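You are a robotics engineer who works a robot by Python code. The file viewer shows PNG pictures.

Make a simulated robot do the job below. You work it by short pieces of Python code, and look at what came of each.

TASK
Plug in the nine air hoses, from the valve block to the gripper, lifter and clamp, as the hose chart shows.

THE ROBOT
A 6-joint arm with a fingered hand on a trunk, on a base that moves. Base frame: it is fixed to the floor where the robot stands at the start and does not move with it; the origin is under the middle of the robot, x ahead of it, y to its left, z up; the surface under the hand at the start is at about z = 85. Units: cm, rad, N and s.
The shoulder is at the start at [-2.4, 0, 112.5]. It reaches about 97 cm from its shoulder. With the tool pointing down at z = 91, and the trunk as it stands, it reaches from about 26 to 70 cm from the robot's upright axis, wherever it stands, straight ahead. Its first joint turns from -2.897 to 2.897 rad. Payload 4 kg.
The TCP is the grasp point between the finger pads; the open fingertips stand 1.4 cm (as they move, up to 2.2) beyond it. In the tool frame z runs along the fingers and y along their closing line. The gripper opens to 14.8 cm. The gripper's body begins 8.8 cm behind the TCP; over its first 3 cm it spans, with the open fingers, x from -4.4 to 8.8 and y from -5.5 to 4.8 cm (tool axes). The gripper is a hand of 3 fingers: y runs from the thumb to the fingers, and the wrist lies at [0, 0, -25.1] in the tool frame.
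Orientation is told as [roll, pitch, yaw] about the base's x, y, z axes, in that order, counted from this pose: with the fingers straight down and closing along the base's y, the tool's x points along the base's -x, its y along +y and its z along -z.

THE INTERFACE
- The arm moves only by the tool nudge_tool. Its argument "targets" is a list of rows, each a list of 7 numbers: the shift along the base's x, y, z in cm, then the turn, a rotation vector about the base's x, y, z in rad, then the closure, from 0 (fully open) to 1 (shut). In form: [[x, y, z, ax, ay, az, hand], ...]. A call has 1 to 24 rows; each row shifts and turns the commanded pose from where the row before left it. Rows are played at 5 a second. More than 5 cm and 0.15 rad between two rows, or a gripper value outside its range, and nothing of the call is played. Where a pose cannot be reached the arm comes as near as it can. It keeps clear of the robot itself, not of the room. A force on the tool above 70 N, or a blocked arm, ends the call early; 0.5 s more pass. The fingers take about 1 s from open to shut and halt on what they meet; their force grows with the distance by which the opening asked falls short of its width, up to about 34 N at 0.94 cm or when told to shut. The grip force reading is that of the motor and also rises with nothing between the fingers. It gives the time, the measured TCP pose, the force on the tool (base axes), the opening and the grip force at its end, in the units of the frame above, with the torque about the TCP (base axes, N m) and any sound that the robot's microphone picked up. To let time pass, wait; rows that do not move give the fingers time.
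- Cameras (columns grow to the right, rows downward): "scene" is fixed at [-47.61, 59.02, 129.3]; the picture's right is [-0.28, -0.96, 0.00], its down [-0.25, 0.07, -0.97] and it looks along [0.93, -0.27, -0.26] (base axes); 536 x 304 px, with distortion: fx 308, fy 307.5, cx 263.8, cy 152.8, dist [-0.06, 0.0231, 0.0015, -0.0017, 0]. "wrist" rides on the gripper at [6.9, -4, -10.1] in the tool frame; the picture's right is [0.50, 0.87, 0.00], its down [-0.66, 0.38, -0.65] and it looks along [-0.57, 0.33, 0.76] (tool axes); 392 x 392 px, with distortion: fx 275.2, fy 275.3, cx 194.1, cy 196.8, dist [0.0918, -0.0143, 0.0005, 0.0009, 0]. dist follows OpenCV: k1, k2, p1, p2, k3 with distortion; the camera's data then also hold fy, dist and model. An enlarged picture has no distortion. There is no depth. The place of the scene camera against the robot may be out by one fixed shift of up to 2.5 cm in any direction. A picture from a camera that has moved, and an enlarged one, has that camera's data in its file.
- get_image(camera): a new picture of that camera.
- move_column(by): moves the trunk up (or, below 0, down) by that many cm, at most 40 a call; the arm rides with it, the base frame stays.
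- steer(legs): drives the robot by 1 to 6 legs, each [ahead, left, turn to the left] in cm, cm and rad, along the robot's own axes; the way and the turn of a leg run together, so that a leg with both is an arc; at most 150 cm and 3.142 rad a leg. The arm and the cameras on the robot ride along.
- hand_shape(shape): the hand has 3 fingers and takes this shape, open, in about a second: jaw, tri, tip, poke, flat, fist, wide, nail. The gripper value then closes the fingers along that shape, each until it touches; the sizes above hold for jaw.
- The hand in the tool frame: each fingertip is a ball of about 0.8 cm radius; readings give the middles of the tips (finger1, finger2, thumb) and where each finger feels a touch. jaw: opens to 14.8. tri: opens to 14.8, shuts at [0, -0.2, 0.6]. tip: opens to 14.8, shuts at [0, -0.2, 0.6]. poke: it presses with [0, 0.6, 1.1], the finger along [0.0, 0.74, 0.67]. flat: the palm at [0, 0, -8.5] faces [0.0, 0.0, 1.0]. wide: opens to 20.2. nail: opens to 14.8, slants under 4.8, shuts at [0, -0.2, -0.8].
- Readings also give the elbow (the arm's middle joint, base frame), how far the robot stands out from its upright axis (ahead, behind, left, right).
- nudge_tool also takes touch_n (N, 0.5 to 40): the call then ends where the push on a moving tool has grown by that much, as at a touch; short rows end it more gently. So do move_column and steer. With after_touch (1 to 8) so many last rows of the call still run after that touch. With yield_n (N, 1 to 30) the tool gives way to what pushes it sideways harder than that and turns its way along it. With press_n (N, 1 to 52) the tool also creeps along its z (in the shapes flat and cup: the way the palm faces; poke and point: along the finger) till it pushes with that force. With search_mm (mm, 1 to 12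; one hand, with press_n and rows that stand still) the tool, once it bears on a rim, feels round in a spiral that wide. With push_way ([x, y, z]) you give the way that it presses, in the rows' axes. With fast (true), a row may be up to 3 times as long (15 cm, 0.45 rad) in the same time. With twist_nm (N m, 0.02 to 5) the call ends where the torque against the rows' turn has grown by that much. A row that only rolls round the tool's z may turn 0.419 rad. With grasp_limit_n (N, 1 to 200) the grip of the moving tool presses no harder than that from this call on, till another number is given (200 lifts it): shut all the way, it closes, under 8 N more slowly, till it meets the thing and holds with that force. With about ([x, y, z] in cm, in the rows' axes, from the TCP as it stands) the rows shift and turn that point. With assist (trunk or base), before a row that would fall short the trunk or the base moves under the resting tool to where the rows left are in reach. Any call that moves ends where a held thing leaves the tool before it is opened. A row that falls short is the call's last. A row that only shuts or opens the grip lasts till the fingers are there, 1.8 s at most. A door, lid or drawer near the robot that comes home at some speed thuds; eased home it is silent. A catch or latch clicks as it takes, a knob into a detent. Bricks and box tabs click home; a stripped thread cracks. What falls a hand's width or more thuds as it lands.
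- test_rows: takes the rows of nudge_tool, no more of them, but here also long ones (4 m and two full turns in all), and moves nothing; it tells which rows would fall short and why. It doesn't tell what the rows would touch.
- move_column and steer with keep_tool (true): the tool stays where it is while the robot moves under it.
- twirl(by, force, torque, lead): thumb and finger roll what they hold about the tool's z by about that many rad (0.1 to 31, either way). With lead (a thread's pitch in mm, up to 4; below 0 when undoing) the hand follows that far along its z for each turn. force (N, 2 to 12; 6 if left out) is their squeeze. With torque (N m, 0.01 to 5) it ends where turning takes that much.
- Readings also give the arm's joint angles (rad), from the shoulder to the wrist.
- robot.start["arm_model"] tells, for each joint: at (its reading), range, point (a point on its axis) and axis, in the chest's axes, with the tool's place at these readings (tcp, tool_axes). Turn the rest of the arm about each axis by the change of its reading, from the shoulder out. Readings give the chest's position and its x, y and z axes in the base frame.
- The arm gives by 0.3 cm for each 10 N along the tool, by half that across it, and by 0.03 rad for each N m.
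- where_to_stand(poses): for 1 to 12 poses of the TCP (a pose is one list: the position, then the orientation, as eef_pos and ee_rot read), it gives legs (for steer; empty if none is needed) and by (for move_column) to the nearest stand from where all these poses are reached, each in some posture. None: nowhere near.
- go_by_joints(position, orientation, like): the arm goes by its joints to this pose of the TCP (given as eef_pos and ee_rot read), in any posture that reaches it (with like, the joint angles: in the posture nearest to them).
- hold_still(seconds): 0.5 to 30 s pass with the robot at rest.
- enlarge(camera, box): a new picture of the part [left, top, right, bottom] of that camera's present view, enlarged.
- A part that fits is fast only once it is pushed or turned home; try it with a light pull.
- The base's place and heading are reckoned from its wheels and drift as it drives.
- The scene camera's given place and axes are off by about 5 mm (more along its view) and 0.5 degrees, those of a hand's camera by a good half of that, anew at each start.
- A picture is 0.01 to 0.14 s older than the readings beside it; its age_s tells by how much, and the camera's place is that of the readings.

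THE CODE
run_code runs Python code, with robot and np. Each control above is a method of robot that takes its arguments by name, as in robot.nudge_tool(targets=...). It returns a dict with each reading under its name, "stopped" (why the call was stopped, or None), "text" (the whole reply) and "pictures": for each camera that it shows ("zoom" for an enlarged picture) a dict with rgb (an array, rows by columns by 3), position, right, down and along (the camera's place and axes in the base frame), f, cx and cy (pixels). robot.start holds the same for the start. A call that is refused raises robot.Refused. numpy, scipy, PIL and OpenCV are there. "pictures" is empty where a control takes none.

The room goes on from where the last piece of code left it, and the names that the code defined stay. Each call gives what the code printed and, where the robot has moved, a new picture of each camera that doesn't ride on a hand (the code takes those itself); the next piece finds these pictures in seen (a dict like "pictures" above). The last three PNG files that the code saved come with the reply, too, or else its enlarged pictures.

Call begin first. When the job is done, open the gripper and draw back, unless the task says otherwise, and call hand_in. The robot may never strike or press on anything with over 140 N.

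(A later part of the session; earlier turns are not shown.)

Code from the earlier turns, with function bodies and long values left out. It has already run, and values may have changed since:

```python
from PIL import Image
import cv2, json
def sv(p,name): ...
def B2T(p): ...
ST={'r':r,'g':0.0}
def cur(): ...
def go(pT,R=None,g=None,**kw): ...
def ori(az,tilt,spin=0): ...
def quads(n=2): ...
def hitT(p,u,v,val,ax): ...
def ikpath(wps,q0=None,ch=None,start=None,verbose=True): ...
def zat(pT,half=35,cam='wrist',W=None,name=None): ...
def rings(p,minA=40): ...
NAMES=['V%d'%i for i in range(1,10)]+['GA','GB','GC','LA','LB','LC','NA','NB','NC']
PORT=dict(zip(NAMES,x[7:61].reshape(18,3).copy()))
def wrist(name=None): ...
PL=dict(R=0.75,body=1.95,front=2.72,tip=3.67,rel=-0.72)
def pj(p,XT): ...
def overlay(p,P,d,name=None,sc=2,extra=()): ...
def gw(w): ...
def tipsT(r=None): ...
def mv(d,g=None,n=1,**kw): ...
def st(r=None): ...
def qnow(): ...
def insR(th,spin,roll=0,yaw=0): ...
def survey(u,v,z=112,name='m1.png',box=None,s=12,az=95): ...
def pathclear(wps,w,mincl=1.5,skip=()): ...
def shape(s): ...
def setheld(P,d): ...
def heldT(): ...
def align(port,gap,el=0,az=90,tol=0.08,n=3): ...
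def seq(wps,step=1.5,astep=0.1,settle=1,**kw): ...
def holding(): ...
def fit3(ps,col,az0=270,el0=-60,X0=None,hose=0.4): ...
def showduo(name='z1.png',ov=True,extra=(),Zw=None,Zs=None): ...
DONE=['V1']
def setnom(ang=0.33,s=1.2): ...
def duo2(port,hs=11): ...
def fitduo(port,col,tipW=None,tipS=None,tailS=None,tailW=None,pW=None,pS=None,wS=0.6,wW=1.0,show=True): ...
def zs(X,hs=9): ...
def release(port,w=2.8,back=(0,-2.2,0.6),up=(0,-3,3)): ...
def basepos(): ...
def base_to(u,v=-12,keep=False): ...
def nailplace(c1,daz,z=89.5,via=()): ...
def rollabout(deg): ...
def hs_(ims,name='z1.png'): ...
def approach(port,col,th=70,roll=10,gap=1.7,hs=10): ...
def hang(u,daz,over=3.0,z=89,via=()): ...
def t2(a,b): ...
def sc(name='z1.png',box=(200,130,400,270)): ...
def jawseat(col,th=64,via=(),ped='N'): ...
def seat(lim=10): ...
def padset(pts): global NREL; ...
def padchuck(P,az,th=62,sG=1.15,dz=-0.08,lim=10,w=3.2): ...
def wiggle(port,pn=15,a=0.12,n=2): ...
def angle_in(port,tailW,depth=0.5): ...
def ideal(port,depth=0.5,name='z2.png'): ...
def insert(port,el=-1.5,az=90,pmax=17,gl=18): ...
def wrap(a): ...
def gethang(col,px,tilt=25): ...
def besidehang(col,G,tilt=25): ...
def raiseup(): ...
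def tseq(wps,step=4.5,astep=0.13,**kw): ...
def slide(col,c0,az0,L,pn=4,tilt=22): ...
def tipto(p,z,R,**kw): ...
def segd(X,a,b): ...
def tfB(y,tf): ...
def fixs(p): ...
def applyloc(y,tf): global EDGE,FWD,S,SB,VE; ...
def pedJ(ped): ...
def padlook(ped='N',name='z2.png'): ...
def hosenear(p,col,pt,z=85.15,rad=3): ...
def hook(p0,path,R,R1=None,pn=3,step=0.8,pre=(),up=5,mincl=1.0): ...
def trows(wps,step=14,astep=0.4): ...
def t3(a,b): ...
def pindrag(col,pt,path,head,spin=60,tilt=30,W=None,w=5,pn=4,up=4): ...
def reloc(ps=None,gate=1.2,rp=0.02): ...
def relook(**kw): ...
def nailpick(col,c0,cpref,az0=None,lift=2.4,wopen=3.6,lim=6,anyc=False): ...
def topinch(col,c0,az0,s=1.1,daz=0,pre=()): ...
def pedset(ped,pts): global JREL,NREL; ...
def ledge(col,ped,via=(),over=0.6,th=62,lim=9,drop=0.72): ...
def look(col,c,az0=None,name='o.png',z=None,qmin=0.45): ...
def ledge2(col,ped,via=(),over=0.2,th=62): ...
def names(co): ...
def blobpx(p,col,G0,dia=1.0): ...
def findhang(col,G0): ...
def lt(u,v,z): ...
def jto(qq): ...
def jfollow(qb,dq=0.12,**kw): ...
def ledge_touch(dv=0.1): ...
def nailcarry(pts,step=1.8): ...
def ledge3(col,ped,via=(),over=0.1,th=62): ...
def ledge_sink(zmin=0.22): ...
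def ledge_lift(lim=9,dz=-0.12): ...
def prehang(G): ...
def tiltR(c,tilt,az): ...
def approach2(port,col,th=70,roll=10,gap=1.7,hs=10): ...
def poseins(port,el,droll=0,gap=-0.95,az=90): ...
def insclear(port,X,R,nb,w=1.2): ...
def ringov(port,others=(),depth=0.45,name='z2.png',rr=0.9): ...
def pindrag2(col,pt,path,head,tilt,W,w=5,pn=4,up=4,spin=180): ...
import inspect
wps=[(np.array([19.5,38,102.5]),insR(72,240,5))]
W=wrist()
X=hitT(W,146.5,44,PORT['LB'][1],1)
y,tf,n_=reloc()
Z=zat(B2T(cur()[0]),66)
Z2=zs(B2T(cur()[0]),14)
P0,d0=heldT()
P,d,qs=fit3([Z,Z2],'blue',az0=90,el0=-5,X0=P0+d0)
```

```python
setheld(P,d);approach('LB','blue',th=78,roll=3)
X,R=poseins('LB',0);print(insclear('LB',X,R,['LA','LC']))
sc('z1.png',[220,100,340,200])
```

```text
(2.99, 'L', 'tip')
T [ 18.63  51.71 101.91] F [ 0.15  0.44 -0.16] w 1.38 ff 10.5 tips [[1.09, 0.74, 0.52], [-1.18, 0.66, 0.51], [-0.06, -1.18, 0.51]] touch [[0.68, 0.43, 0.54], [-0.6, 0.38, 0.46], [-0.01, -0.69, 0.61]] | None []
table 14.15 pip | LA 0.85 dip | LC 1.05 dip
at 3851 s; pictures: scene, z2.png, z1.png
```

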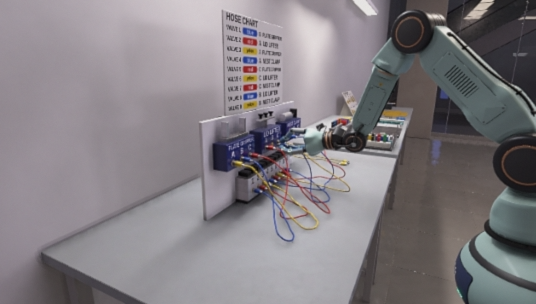

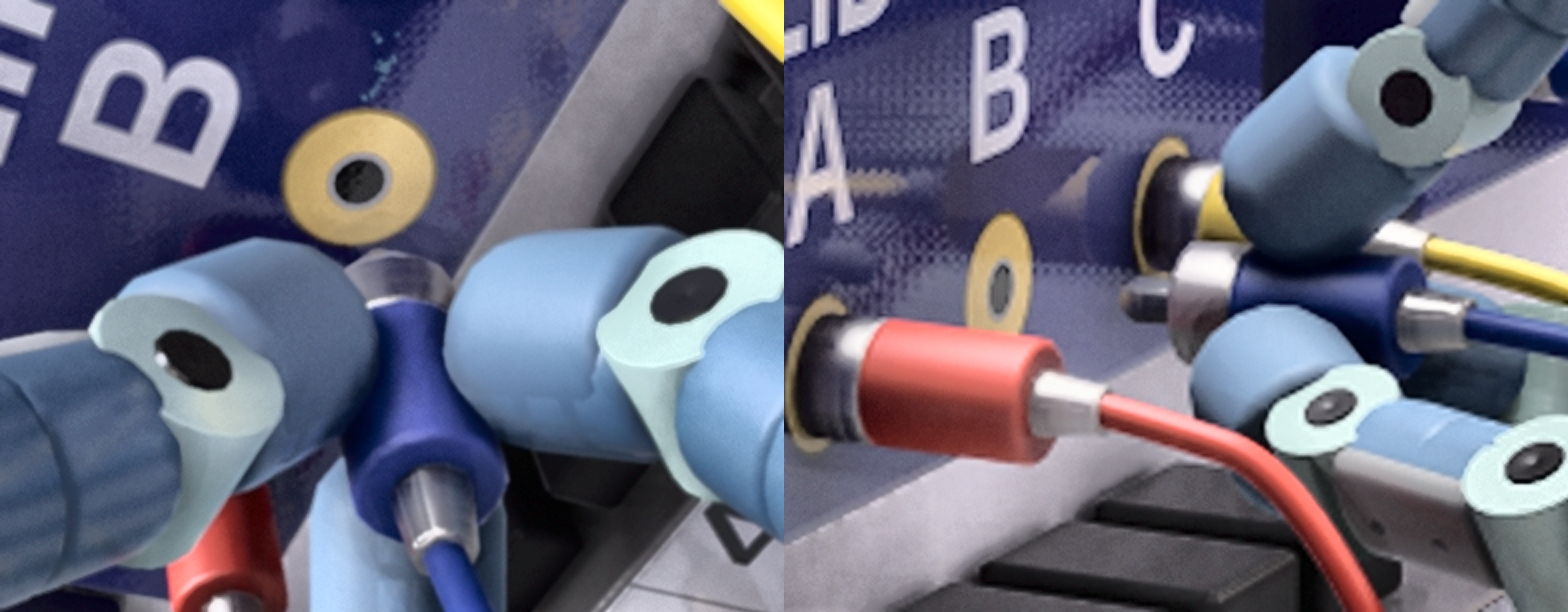

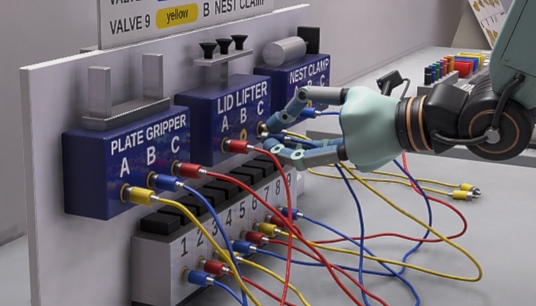

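```python
fitduo('LB','blue',tipS=(1120,298),tailS=(1468,325),tailW=(441,548),pW=(360,180),pS=(1000,290),wS=0.0,wW=0.4)
```

```text
tip-port [-0.05 -1.64  0.09] az 90.2 el -2.4 res [ 0.92  0.57  0.74  0.08 -0.96 -0.48] offW [0.05 0.08 0.13] s [0.85 0.87 1.17] dist [1.3  1.15 1.4 ] tool d [-0.01 -0.17  0.99]
at 3851 s; pictures: z2.png
```

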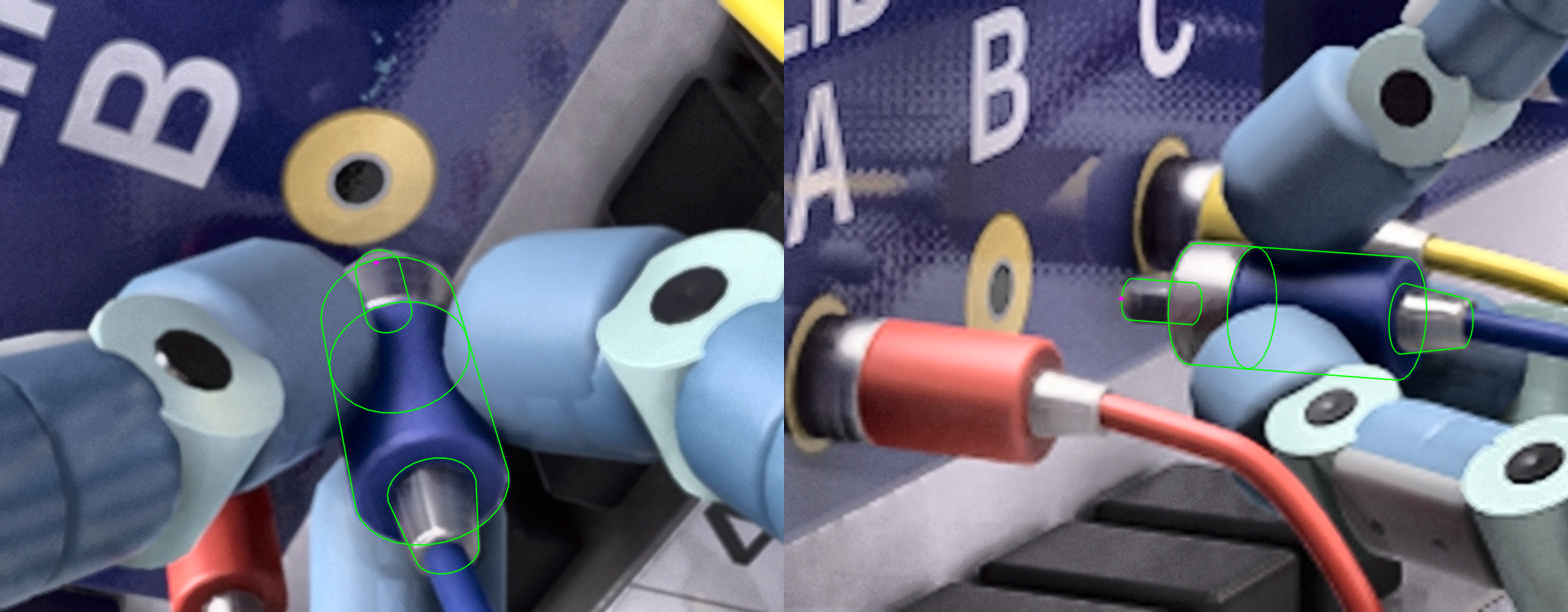

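```python
ok=insert('LB',el=-0.5);print(ok)
```

```text
tip-port [-0.25 -0.36  0.11] [-0.    1.   -0.01]
contact [ 0.04  0.34 -0.14] F [-1.34 -5.49 -0.15] []
10 [ 0.04  0.8  -0.01] F [-0.96 -7.69  0.51] w 1.32 [] None
14 [ 0.05  1.32 -0.11] F [ -1.46 -10.66   1.58] w 1.35 ['heard: snap'] None
True
at 3862 s; pictures: scene, z1.png
```

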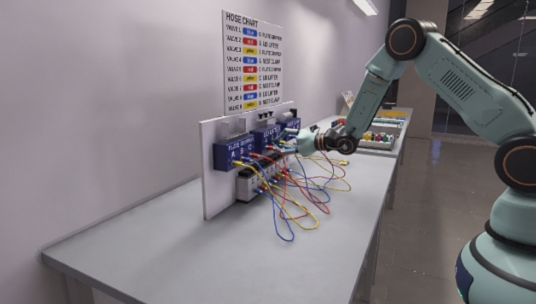

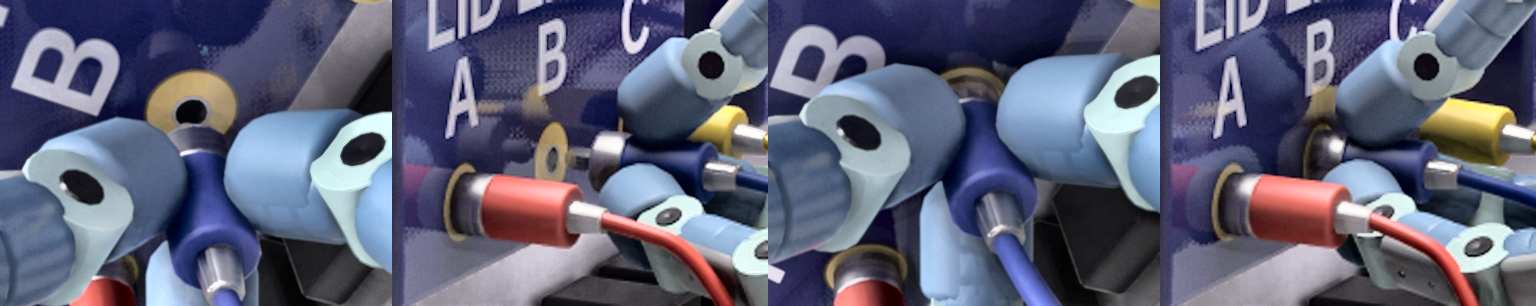

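```python
release('LB',w=2.6,back=(0,-3,0.3),up=(0,-3.5,1.5));st();print(DONE)
sc('z1.png',[220,100,380,230])
```

```text
pull [-1.88  3.12  1.86] [ 0.08  1.04 -0.17]
T [ 18.84  54.37 101.6 ] F [-0.28  0.03 -0.1 ] w 2.56 ff 0.2 tips [[1.89, 1.13, 0.55], [-1.89, 1.13, 0.65], [0.06, -2.1, 0.57]] touch None | None []
T [ 18.69  47.93 103.31] F [ 0.89 -0.31 -0.1 ] w 2.61 ff 0.0 tips [[1.89, 1.13, 0.55], [-1.79, 0.97, 0.53], [0.06, -2.1, 0.57]] touch None | None []
['V1', 'GB', 'V2', 'LA', 'V3', 'GA', 'V4', 'NA', 'V5', 'GC', 'V6', 'LC', 'V7', 'NC', 'V8', 'LB']
at 3872 s; pictures: scene, z2.png, z1.png
```

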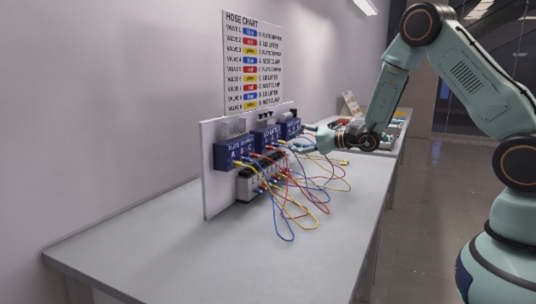

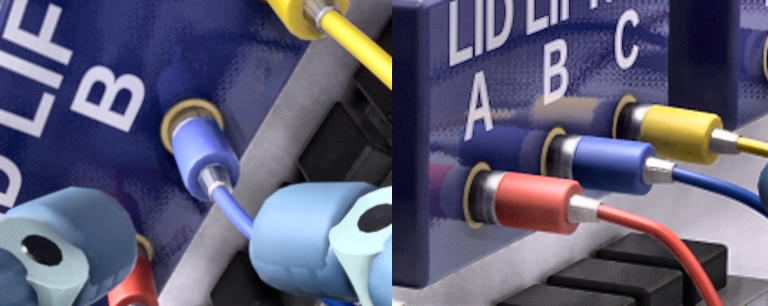

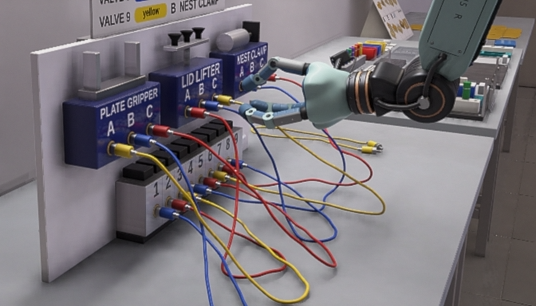

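```python
r=mv([0,-5,4],n=4,g=gw(4),touch_n=5);r=mv([0,-4,6],n=4,touch_n=5);st()
sc('z1.png',[220,100,380,230])
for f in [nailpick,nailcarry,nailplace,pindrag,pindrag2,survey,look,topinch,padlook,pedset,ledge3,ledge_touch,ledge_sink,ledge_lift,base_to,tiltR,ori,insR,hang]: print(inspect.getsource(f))
```

```text
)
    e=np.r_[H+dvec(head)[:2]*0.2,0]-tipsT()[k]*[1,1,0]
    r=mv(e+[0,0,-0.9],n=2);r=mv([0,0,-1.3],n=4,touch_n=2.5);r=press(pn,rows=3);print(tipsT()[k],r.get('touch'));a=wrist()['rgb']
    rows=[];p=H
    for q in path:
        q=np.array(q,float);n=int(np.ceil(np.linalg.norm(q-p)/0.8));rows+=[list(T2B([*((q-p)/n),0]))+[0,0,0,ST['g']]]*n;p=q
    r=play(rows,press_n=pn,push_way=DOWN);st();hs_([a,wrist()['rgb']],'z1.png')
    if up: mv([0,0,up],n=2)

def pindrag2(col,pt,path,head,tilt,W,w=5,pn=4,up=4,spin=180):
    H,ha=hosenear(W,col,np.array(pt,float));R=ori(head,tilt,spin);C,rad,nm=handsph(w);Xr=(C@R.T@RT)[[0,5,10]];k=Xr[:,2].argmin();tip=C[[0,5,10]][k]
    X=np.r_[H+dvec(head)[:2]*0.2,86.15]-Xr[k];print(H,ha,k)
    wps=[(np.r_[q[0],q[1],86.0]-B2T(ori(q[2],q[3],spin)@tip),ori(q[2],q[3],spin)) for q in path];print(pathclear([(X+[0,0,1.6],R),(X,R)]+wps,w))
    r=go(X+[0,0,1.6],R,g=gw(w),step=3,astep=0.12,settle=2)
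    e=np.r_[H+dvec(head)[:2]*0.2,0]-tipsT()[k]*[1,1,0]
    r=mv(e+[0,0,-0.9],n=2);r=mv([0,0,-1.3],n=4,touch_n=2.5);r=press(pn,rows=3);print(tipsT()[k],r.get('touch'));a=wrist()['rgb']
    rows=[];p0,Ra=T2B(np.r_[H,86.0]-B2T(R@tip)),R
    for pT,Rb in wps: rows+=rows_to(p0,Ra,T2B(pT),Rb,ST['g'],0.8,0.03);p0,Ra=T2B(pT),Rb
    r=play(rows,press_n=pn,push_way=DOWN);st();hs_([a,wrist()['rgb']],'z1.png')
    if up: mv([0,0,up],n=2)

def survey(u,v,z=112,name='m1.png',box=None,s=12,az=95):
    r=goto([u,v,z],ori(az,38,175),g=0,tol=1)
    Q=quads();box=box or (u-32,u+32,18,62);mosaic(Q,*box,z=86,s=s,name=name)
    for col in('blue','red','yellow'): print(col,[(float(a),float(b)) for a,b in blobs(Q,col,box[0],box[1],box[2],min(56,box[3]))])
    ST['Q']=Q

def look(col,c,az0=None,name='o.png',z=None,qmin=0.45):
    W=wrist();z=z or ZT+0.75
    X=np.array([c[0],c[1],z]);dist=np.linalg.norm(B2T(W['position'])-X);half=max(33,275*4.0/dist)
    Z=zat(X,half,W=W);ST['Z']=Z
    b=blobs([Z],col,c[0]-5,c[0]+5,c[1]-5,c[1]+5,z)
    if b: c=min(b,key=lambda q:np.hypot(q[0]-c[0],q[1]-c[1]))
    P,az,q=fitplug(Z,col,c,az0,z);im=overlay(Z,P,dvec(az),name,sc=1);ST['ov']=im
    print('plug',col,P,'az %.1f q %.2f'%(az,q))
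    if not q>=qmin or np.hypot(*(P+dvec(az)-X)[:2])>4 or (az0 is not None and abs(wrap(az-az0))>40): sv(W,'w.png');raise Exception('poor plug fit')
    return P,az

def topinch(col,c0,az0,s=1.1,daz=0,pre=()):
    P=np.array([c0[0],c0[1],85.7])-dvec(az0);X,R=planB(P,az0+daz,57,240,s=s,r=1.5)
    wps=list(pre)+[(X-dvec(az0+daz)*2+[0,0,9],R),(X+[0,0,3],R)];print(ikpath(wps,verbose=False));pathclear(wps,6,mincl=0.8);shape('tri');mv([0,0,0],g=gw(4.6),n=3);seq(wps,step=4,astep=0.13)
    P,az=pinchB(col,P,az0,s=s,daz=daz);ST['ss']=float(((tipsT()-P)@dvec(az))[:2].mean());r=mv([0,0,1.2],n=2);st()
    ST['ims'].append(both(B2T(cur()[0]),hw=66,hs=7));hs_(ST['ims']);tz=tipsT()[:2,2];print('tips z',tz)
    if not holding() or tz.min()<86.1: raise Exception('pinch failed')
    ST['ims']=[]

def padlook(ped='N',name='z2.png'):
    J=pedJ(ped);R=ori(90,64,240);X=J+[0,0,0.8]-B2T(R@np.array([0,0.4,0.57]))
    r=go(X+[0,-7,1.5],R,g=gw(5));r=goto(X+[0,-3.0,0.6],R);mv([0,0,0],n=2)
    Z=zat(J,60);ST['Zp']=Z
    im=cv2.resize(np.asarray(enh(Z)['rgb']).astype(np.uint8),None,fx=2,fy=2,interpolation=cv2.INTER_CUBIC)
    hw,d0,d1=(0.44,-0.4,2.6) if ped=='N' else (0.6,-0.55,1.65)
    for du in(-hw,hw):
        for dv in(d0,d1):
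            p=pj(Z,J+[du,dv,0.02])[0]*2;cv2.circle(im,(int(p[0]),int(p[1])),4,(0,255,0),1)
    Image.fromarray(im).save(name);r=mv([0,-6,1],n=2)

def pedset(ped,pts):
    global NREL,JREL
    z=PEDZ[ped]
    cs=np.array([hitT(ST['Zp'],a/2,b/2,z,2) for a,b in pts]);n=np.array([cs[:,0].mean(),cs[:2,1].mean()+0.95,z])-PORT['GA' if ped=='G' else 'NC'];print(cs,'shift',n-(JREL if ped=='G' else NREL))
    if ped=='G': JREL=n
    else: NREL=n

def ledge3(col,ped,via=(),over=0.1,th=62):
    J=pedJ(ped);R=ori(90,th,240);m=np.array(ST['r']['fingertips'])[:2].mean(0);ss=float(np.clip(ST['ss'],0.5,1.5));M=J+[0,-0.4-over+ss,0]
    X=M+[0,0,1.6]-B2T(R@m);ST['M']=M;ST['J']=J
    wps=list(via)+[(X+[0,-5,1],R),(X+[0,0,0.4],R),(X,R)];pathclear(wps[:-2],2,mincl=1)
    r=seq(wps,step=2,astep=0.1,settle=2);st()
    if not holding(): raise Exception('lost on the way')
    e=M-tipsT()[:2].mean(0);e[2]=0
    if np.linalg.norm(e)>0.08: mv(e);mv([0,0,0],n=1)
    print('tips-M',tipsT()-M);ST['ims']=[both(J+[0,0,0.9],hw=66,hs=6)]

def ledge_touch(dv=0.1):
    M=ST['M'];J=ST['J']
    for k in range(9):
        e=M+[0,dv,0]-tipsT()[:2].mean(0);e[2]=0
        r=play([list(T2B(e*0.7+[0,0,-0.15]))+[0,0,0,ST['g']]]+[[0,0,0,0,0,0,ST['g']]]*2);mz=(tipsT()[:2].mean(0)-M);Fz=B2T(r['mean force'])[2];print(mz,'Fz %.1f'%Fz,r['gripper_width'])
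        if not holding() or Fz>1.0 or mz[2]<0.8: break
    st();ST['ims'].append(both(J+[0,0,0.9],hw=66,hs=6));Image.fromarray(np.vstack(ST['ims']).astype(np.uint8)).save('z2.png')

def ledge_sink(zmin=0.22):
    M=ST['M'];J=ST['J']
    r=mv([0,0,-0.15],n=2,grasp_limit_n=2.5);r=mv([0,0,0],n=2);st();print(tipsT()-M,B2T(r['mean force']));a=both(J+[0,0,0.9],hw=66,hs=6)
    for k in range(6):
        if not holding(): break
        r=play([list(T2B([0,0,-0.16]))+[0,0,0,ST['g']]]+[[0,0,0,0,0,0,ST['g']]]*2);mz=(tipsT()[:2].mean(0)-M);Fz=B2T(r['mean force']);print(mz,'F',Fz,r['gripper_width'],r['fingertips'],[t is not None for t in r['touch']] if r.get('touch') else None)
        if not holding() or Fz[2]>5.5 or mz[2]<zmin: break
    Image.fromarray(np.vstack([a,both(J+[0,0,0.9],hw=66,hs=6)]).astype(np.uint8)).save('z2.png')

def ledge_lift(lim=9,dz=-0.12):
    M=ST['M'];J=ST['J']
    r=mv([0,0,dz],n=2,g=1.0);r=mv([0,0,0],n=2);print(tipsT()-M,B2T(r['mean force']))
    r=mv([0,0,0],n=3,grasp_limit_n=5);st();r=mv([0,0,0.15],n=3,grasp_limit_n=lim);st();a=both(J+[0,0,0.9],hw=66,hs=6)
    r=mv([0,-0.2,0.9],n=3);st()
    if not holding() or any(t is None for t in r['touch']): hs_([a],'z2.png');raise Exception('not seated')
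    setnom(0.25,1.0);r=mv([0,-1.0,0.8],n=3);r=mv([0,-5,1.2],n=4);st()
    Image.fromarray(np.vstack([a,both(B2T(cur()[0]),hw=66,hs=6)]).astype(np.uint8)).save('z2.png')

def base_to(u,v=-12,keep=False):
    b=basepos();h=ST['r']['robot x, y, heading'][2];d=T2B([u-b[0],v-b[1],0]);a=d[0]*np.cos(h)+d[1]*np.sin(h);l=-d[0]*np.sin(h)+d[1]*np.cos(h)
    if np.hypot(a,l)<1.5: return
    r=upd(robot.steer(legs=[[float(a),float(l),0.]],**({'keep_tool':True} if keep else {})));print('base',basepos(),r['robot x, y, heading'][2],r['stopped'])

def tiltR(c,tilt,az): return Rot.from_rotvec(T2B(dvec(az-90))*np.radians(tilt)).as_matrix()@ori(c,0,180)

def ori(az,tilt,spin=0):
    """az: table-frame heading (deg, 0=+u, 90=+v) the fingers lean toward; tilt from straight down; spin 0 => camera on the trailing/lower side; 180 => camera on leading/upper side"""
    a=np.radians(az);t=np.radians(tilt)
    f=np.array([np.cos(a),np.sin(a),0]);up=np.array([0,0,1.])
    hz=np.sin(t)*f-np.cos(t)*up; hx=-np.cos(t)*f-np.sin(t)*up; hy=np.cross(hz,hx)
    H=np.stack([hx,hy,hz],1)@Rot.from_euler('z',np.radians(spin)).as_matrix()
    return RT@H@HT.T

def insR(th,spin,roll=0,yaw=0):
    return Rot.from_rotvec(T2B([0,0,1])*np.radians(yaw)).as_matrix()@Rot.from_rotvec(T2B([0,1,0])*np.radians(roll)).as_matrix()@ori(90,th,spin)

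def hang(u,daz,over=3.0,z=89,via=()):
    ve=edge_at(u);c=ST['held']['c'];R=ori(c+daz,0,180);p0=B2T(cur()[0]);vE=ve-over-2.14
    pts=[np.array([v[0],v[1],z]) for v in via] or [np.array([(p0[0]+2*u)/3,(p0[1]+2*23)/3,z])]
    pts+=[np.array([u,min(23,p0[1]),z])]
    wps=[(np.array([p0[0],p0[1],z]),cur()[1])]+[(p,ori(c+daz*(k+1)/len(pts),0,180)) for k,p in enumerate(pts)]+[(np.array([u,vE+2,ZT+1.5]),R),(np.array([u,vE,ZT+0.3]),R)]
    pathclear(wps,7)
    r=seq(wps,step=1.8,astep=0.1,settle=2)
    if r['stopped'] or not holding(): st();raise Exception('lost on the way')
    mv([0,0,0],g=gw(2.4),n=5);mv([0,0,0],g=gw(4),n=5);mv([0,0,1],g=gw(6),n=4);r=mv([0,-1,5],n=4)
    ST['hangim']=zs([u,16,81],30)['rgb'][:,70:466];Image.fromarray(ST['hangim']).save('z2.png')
at 3878 s; pictures: scene, z1.png
```

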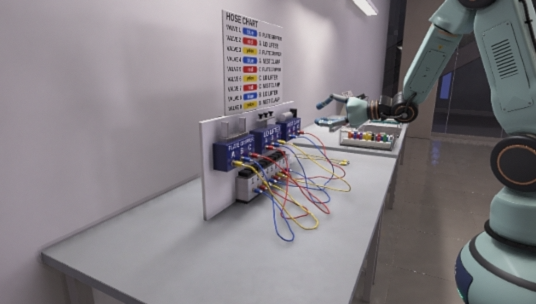

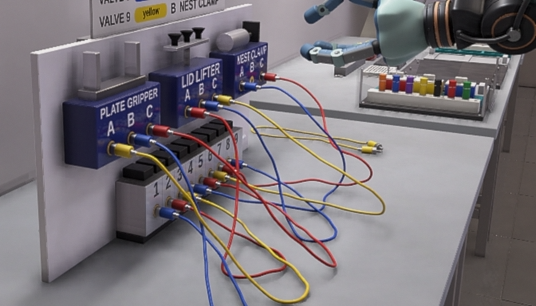

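```python
wps=[(np.array([22,30,116.]),ori(95,38,175))];print(ikpath(wps,verbose=False),pathclear(wps,8));tseq(wps,settle=1)
base_to(32,-14);st()
survey(54,34,112,box=(22,86,16,72))
```

```text
(array([ 0.82, -0.11,  0.  ,  2.05,  0.86,  0.81,  0.64]), np.float64(0.18983858461356373), np.float64(7.780341770675066e-06), np.float64(0.8079883235904058)) (16.82, 'L', 'tip')
base [ 32.25 -13.81] 0.936 None
T [ 54.38  26.31 116.24] F [ 0.11  0.34 -0.4 ] w 3.86 ff 0.0 tips [[2.43, 1.45, 0.64], [-2.31, 1.4, 0.63], [0.04, -2.86, 0.59]] touch None | None []
blue []
red []
yellow [(58.84, 39.88), (62.82, 39.65)]
at 3886 s; pictures: scene, m1.png
```

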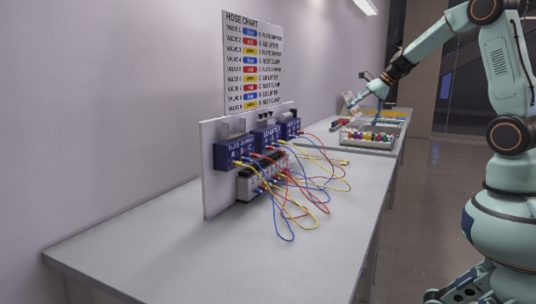

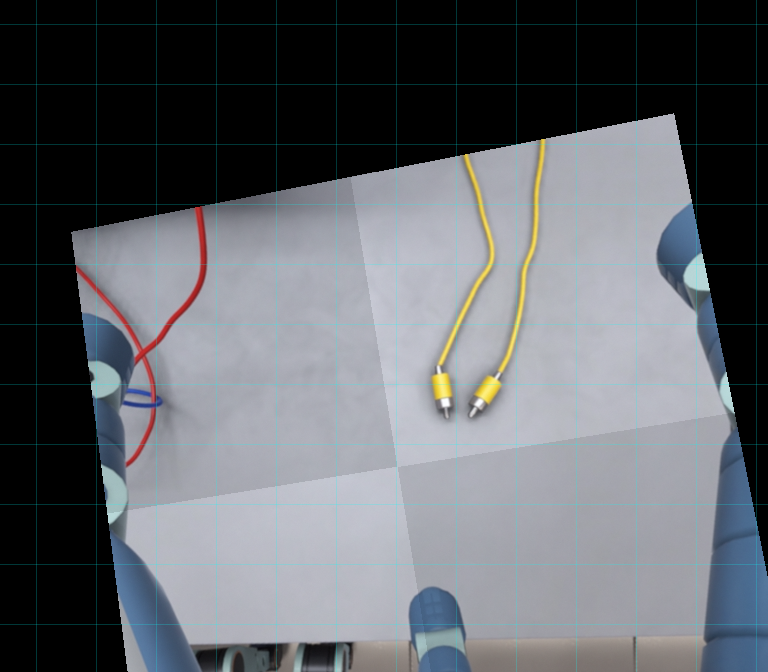

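```python
wps=[(np.array([63,38,97.]),ori(90,30,180))];print(ikpath(wps,verbose=False),pathclear(wps,5));seq(wps,step=4,astep=0.12,settle=2);mv([0,0,0],g=gw(5),n=3)
W=wrist();print(hosenear(W,'yellow',np.array([65.2,44.5])))
pindrag('yellow',(65.2,44.5),[(75,41)],head=90,spin=180,W=W,up=6)
survey(60,40,110,box=(40,86,22,72))
```

```text
(array([0.69, 0.48, 0.  , 1.73, 0.85, 0.53, 0.79]), np.float64(0.6467207666877266), np.float64(1.2283327788350095e-05), np.float64(0.5291553939652047)) (19.95, 'N', 'dip')
(array([64.94, 44.58]), np.float64(75.8585479589488))
[64.94 44.58] 75.8585479589488 1
STOPPED stopped in row 4: the force on the tool changed by as much as was asked; the commanded pose now lies on the row's line, as far along as the tool got
[64.89 44.82 85.95] None
T [74.88 43.74 88.36] F [-2.91  0.74  4.4 ] w 4.96 ff 0.1 tips [[2.79, 1.62, 0.61], [-2.88, 1.61, 0.58], [-0.05, -3.27, 0.6]] touch None | None []
blue []
red []
yellow [(54.59, 38.65), (72.67, 35.5)]
at 3900 s; pictures: scene, z1.png, m1.png
```

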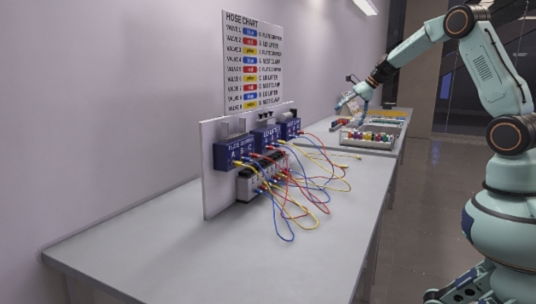

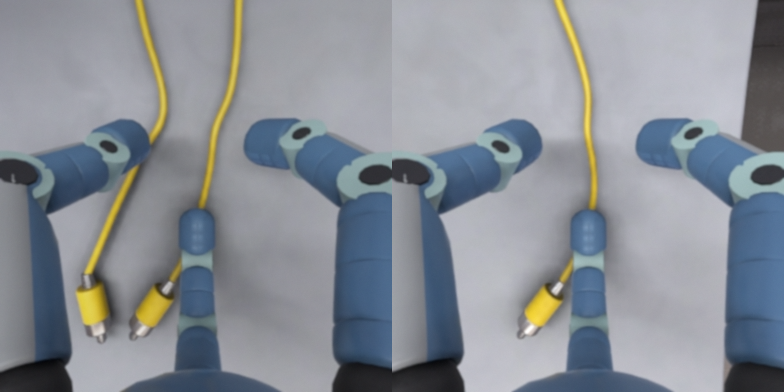

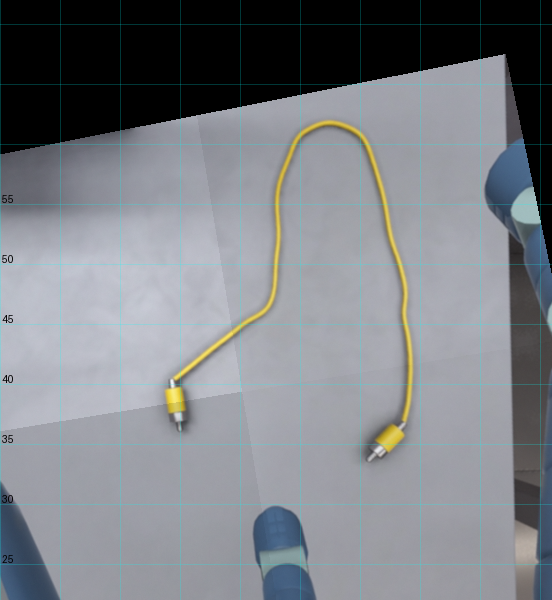

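```python
print(qnow(),[j['range'] for j in robot.start['arm_model']['joints']] if 'joints' in robot.start['arm_model'] else robot.start['arm_model'].keys())
wps=[(np.array([57,36,104.]),ori(140,10,180)),(np.array([54.6,38.6,97.]),ori(188,0,180))];print(ikpath(wps,verbose=False),pathclear(wps,8));seq(wps,step=4,astep=0.13)
path=[(58,40,100,-20),(62,36,112,-60),(66,30,122,-100),(62,24,114,-120),(55,22,104,-150),(52,28,95,-175),(52,38,90,-183),(52,45,88,-183)]
print(ikpath([(np.array(p[:3],float),ori(188+p[3],0,180)) for p in path],verbose=True))
P,az,c=nailpick('yellow',(54.6,38.65),188,az0=278);print(az,c)
```

```text
[0.69 0.3  0.   1.67 0.84 0.7  0.74] dict_keys(['at', 'range', 'point', 'axis', 'slides', 'tcp', 'tool_axes'])
(array([ 0.44,  0.59,  0.  ,  1.38,  0.07,  1.04, -0.04]), np.float64(0.883460982093546), np.float64(4.091458863203802e-06), np.float64(0.7572455194406408)) (12.79, 'N', 'pip')
  q [0.49 0.64 0.   1.21 0.07 1.17 0.27] margin 0.84 err 0.000 minq6 1.08 elbow [ 43.24  10.15 135.07] wrist [ 58.01  40.   125.07]
  q [0.6  0.52 0.   1.08 0.08 1.42 0.87] margin 0.58 err 0.000 minq6 1.08 elbow [ 43.85   6.38 138.43] wrist [ 62.01  36.   137.07]
  q [0.73 0.45 0.   0.93 0.1  1.66 1.45] margin 0.35 err 0.000 minq6 1.08 elbow [ 44.92   3.17 140.38] wrist [ 66.01  30.   147.07]
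  q [0.73 0.22 0.   1.52 0.1  1.3  1.77] margin 0.35 err 0.000 minq6 1.08 elbow [ 39.9   -2.22 144.83] wrist [ 62.01  24.   139.07]
  q [0.61 0.16 0.   1.9  0.1  0.97 2.38] margin 0.35 err 0.000 minq6 0.97 elbow [ 37.54  -3.11 145.61] wrist [ 55.01  22.   129.07]
  q [0.47 0.37 0.   1.85 0.09 0.79 2.95] margin 0.05 err 0.000 minq6 0.79 elbow [ 39.49   3.82 141.69] wrist [ 52.01  28.   120.07]
  q [0.39 0.65 0.   1.49 0.07 0.87 3.18] margin -0.18 err 0.000 minq6 0.79 elbow [ 41.2   11.32 134.57] wrist [ 52.01  38.   115.07]
  q [0.35 0.85 0.   1.15 0.06 1.01 3.24] margin -0.24 err 0.000 minq6 0.79 elbow [ 41.8   15.46 128.3 ] wrist [ 52.01  45.   113.07]
(array([0.35, 0.85, 0.  , 1.15, 0.06, 1.01, 3.24]), np.float64(-0.2358834778218024), np.float64(4.0934884594631254e-05), np.float64(0.790693141164068))
plug yellow [54.65 39.73 85.68] az -82.5 q 0.79
STOPPED stopped in row 8: the force on the tool changed by as much as was asked; the commanded pose now lies on the row's line, as far along as the tool got
touch z [85.8  85.82 85.88] [None, [-1.82, 1.06, -0.02], None]
T [54.65 38.5  87.29] F [-0.28  0.67  0.4 ] w 1.94 ff 4.5 tips [[1.4, 0.64, -0.9], [-1.51, 0.78, -0.86], [0.04, -1.72, -0.92]] touch [[0.77, 0.64, -0.9], [-1.12, 0.39, -0.88], [-0.49, -1.27, -0.92]] | None []
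-82.4729909548978 187.5270090451022
at 3916 s; pictures: scene, z1.png
```

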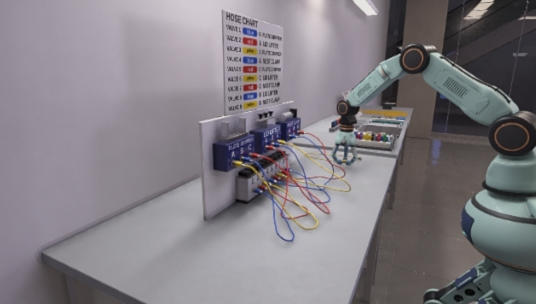

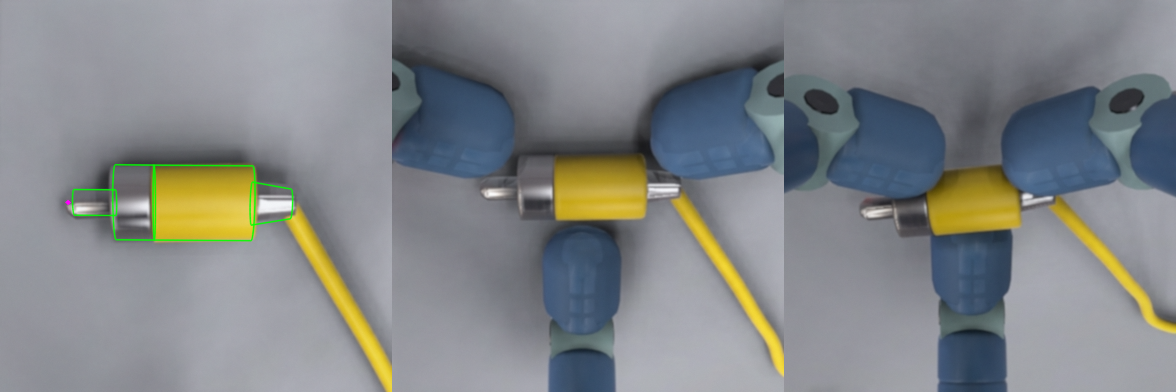

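```python
nailcarry([(55,36,92,-10),(57,31,99,-45),(58,24,104,-90),(54,21,102,-120)])
sc('z1.png',[270,100,400,210]);sv(wrist(),'z2.png')
```

```text
(14.92, 'N', 'wrist')
T [ 54.02  21.03 101.95] F [ 0.45  0.35 -0.22] w 1.83 ff 4.1 tips [[1.44, 0.65, -0.88], [-1.56, 0.83, -0.76], [0.04, -1.72, -0.92]] touch [[0.77, 0.55, -0.79], [-1.0, 0.43, -0.73], [-0.56, -1.27, -0.9]] | None []
at 3921 s; pictures: scene, z1.png, z2.png
```

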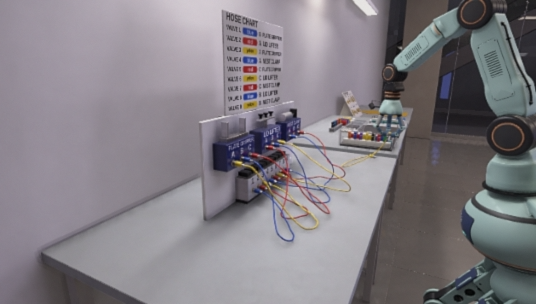

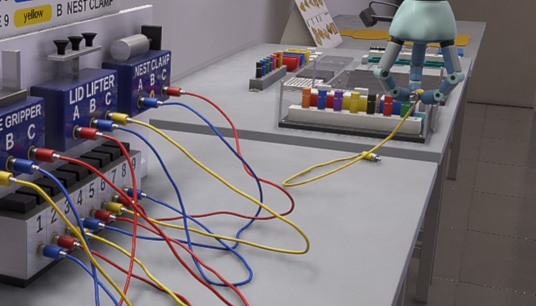

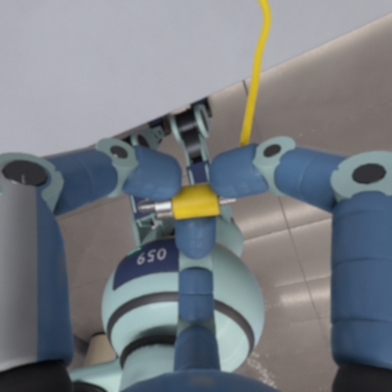

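```python
nailcarry([(52,19,111,-130),(50,18,120,-138)])
sc('z1.png',[270,80,420,210])
print(qnow())
```

```text
(27.48, 'N', 'cam')
T [ 50.01  18.15 120.12] F [ 0.53 -0.98 -0.2 ] w 1.83 ff 4.6 tips [[1.44, 0.65, -0.88], [-1.56, 0.83, -0.76], [0.04, -1.72, -0.92]] touch [[0.77, 0.65, -0.9], [-1.0, 0.39, -0.83], [-0.51, -1.14, -0.86]] | None []
[ 0.59 -0.12  0.    1.75  0.08  1.38  2.25]
at 3924 s; pictures: scene, z1.png
```

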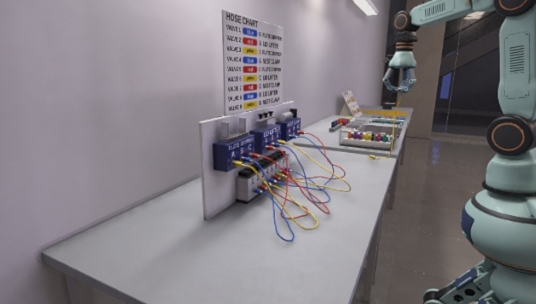

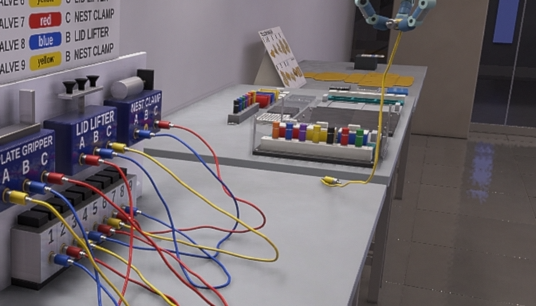

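```python
nailcarry([(47,22,114,-142),(47,27,106,-150),(50,35,97,-158),(53,43,90,-160),(54,47,88,-160)])
ST['held']['c']+=-160;print(qnow());nailplace((54,47.5),0,z=87.3)
wps=[(np.array([55,38,108.]),ori(70,15,180))];pathclear(wps,6);seq(wps,step=4,astep=0.13)
survey(58,36,112,box=(34,86,14,62))
```

```text
(6.13, 'N', 'wrist')
T [54.01 46.8  87.86] F [-0.42  0.05 -0.2 ] w 1.82 ff 4.5 tips [[1.44, 0.65, -0.88], [-1.56, 0.83, -0.76], [0.04, -1.72, -0.92]] touch [[0.79, 0.49, -0.74], [-0.95, 0.3, -0.78], [-0.39, -1.24, -0.87]] | None []
[0.38 0.93 0.   0.98 0.07 1.09 2.83]
STOPPED stopped in row 5: the force on the tool changed by as much as was asked; the commanded pose now lies on the row's line, as far along as the tool got
blue []
red []
yellow [(53.59, 47.57), (66.46, 31.69)]
at 3943 s; pictures: scene, m1.png
```

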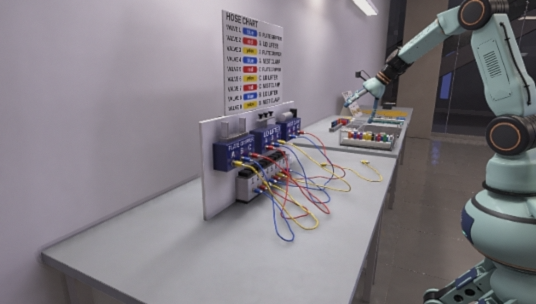

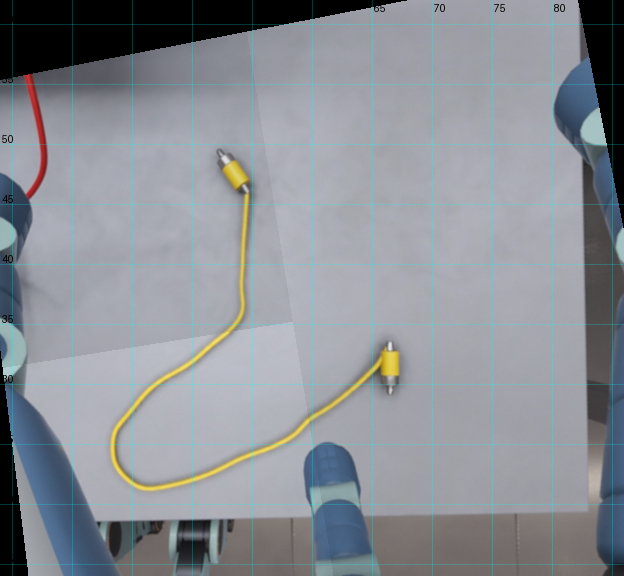

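```python
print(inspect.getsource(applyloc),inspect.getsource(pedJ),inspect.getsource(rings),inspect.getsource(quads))
base_to(26,-13)
shape('tri');mv([0,0,0],g=gw(6),n=3)
wps=[(np.array([42,34,112.]),ori(95,45,200)),(np.array([37,40,109.]),ori(92,55,215))];print(ikpath(wps,verbose=False),pathclear(wps,6));seq(wps,step=4,astep=0.13,settle=3)
W=wrist();im=cv2.resize(W['rgb'],None,fx=2,fy=2).copy()
for n in NAMES:
    p=pj(W,PORT[n])[0]*2;cv2.circle(im,(int(p[0]),int(p[1])),3,(0,255,0),1)
Image.fromarray(im).save('z1.png');y,tf,n_=reloc()
```

```text
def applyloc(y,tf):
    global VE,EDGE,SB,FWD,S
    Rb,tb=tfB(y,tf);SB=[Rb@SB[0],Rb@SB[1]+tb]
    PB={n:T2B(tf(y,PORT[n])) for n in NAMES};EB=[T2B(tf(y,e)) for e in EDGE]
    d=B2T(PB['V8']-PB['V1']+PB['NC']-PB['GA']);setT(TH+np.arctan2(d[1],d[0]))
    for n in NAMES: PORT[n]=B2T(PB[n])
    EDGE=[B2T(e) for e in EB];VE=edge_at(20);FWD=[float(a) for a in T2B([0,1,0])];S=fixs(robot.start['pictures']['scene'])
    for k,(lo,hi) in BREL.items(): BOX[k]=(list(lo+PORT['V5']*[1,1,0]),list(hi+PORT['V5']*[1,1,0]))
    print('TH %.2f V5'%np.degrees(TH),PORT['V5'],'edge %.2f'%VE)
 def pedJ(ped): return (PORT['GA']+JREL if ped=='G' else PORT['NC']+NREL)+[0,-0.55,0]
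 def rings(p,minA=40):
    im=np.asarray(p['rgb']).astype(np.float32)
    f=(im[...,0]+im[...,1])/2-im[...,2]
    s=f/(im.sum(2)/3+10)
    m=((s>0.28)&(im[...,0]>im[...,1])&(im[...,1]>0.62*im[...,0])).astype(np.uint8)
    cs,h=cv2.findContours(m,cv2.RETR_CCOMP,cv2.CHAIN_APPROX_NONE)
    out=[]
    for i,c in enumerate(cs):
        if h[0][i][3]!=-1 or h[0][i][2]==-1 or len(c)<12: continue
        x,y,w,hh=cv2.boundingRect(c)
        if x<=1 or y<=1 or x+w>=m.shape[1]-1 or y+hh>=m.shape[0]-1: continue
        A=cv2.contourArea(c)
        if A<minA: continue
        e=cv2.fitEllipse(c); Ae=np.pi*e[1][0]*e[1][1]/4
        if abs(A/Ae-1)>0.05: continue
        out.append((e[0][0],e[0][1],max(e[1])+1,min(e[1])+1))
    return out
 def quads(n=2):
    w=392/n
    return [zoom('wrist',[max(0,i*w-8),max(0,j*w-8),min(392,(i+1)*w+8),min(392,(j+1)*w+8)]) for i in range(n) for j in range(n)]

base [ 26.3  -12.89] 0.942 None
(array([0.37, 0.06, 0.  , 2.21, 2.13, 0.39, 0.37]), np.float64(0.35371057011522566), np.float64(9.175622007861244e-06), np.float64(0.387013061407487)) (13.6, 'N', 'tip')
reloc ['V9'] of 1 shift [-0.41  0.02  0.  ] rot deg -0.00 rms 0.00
at 3951 s; pictures: scene, z1.png
```

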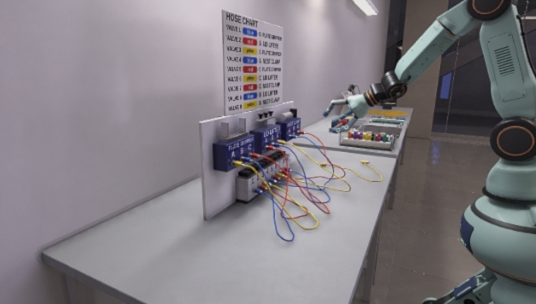

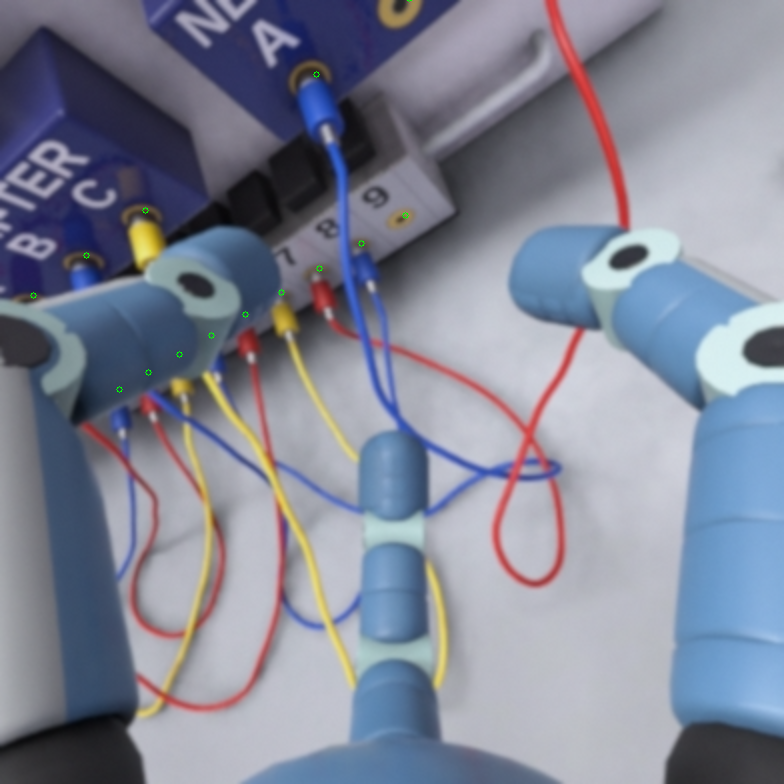

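```python
r=go([40,41,110],ori(92,60,215),settle=3)
y,tf,n_=reloc()
W=wrist();im=cv2.resize(W['rgb'],None,fx=2,fy=2).copy()
for n in NAMES:
    p=pj(W,tf(y*[1,1,0,1],PORT[n]))[0]*2;cv2.circle(im,(int(p[0]),int(p[1])),3,(0,255,0),1)
Image.fromarray(im).save('z1.png')
```

```text
reloc ['V9', 'NB', 'V9'] of 3 shift [-0.23  0.28 -0.04] rot deg 0.50 rms 0.44
at 3951 s; pictures: scene, z1.png
```

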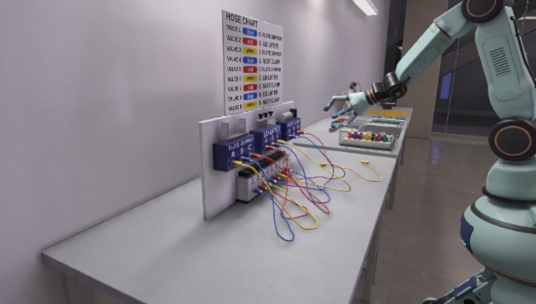

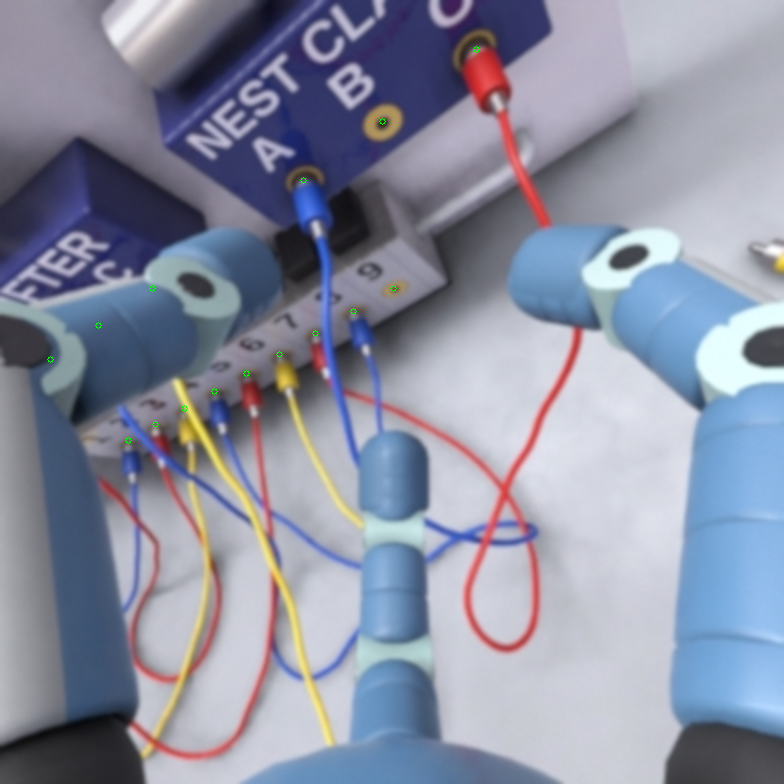

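```python
applyloc(y*[1,1,0,1],tf)
print(pedJ('N'))
r=go([45,45,115],ori(90,64,240),g=gw(5))
padlook('N')
```

```text
TH -38.30 V5 [18.91 56.54 89.12] edge 17.38
[ 45.52  57.73 111.58]
at 3957 s; pictures: scene, z2.png
```

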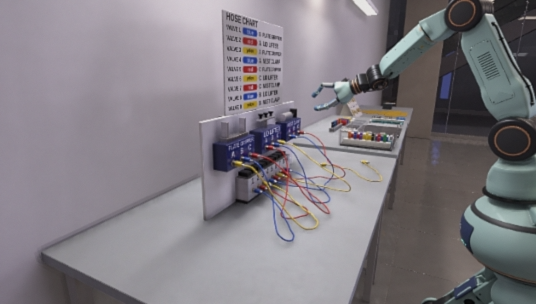

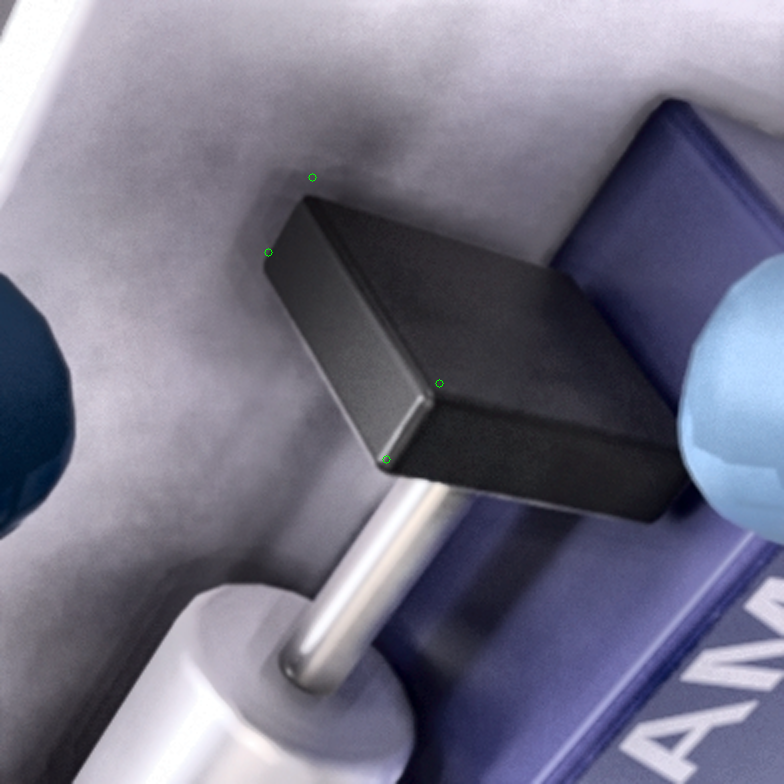

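```python
pedset('N',[(380,470),(432,398),(264,267),(306,196)])
wps=[(np.array([52,42,108.]),ori(100,55,238)),(np.array([56,44,100.]),ori(118,45,235)),(np.array([55,45.5,95.]),ori(122,45,235))];print(ikpath(wps,verbose=False),pathclear(wps,6));seq(wps,step=4,astep=0.13,settle=3)
P,az=look('yellow',(54,47),az0=124)
```

```text
[[ 44.95  57.35 111.58]
 [ 45.81  57.33 111.58]
 [ 44.93  60.3  111.58]
 [ 45.77  60.31 111.58]] shift [-0.16  0.    0.  ]
(array([0.73, 0.76, 0.  , 1.39, 1.13, 0.95, 1.08]), np.float64(0.6732816529770103), np.float64(5.5906406736203227e-05), np.float64(0.5551786600973756)) (7.61, 'N', 'tip')
plug yellow [54.37 46.12 85.7 ] az 114.8 q 0.10
Traceback (most recent call last):
  File "code463", line 3, in <module>
    P,az=look('yellow',(54,47),az0=124)
         ~~~~^^^^^^^^^^^^^^^^^^^^^^^^^^
  File "code251", line 9, in look
    if not q>=qmin or np.hypot(*(P+dvec(az)-X)[:2])>4 or (az0 is not None and abs(wrap(az-az0))>40): sv(W,'w.png');raise Exception('poor plug fit')
                                                                                                                   ^^^^^^^^^^^^^^^^^^^^^^^^^^^^^^^^
Exception: poor plug fit
at 3960 s; pictures: scene, o.png, w.png
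```

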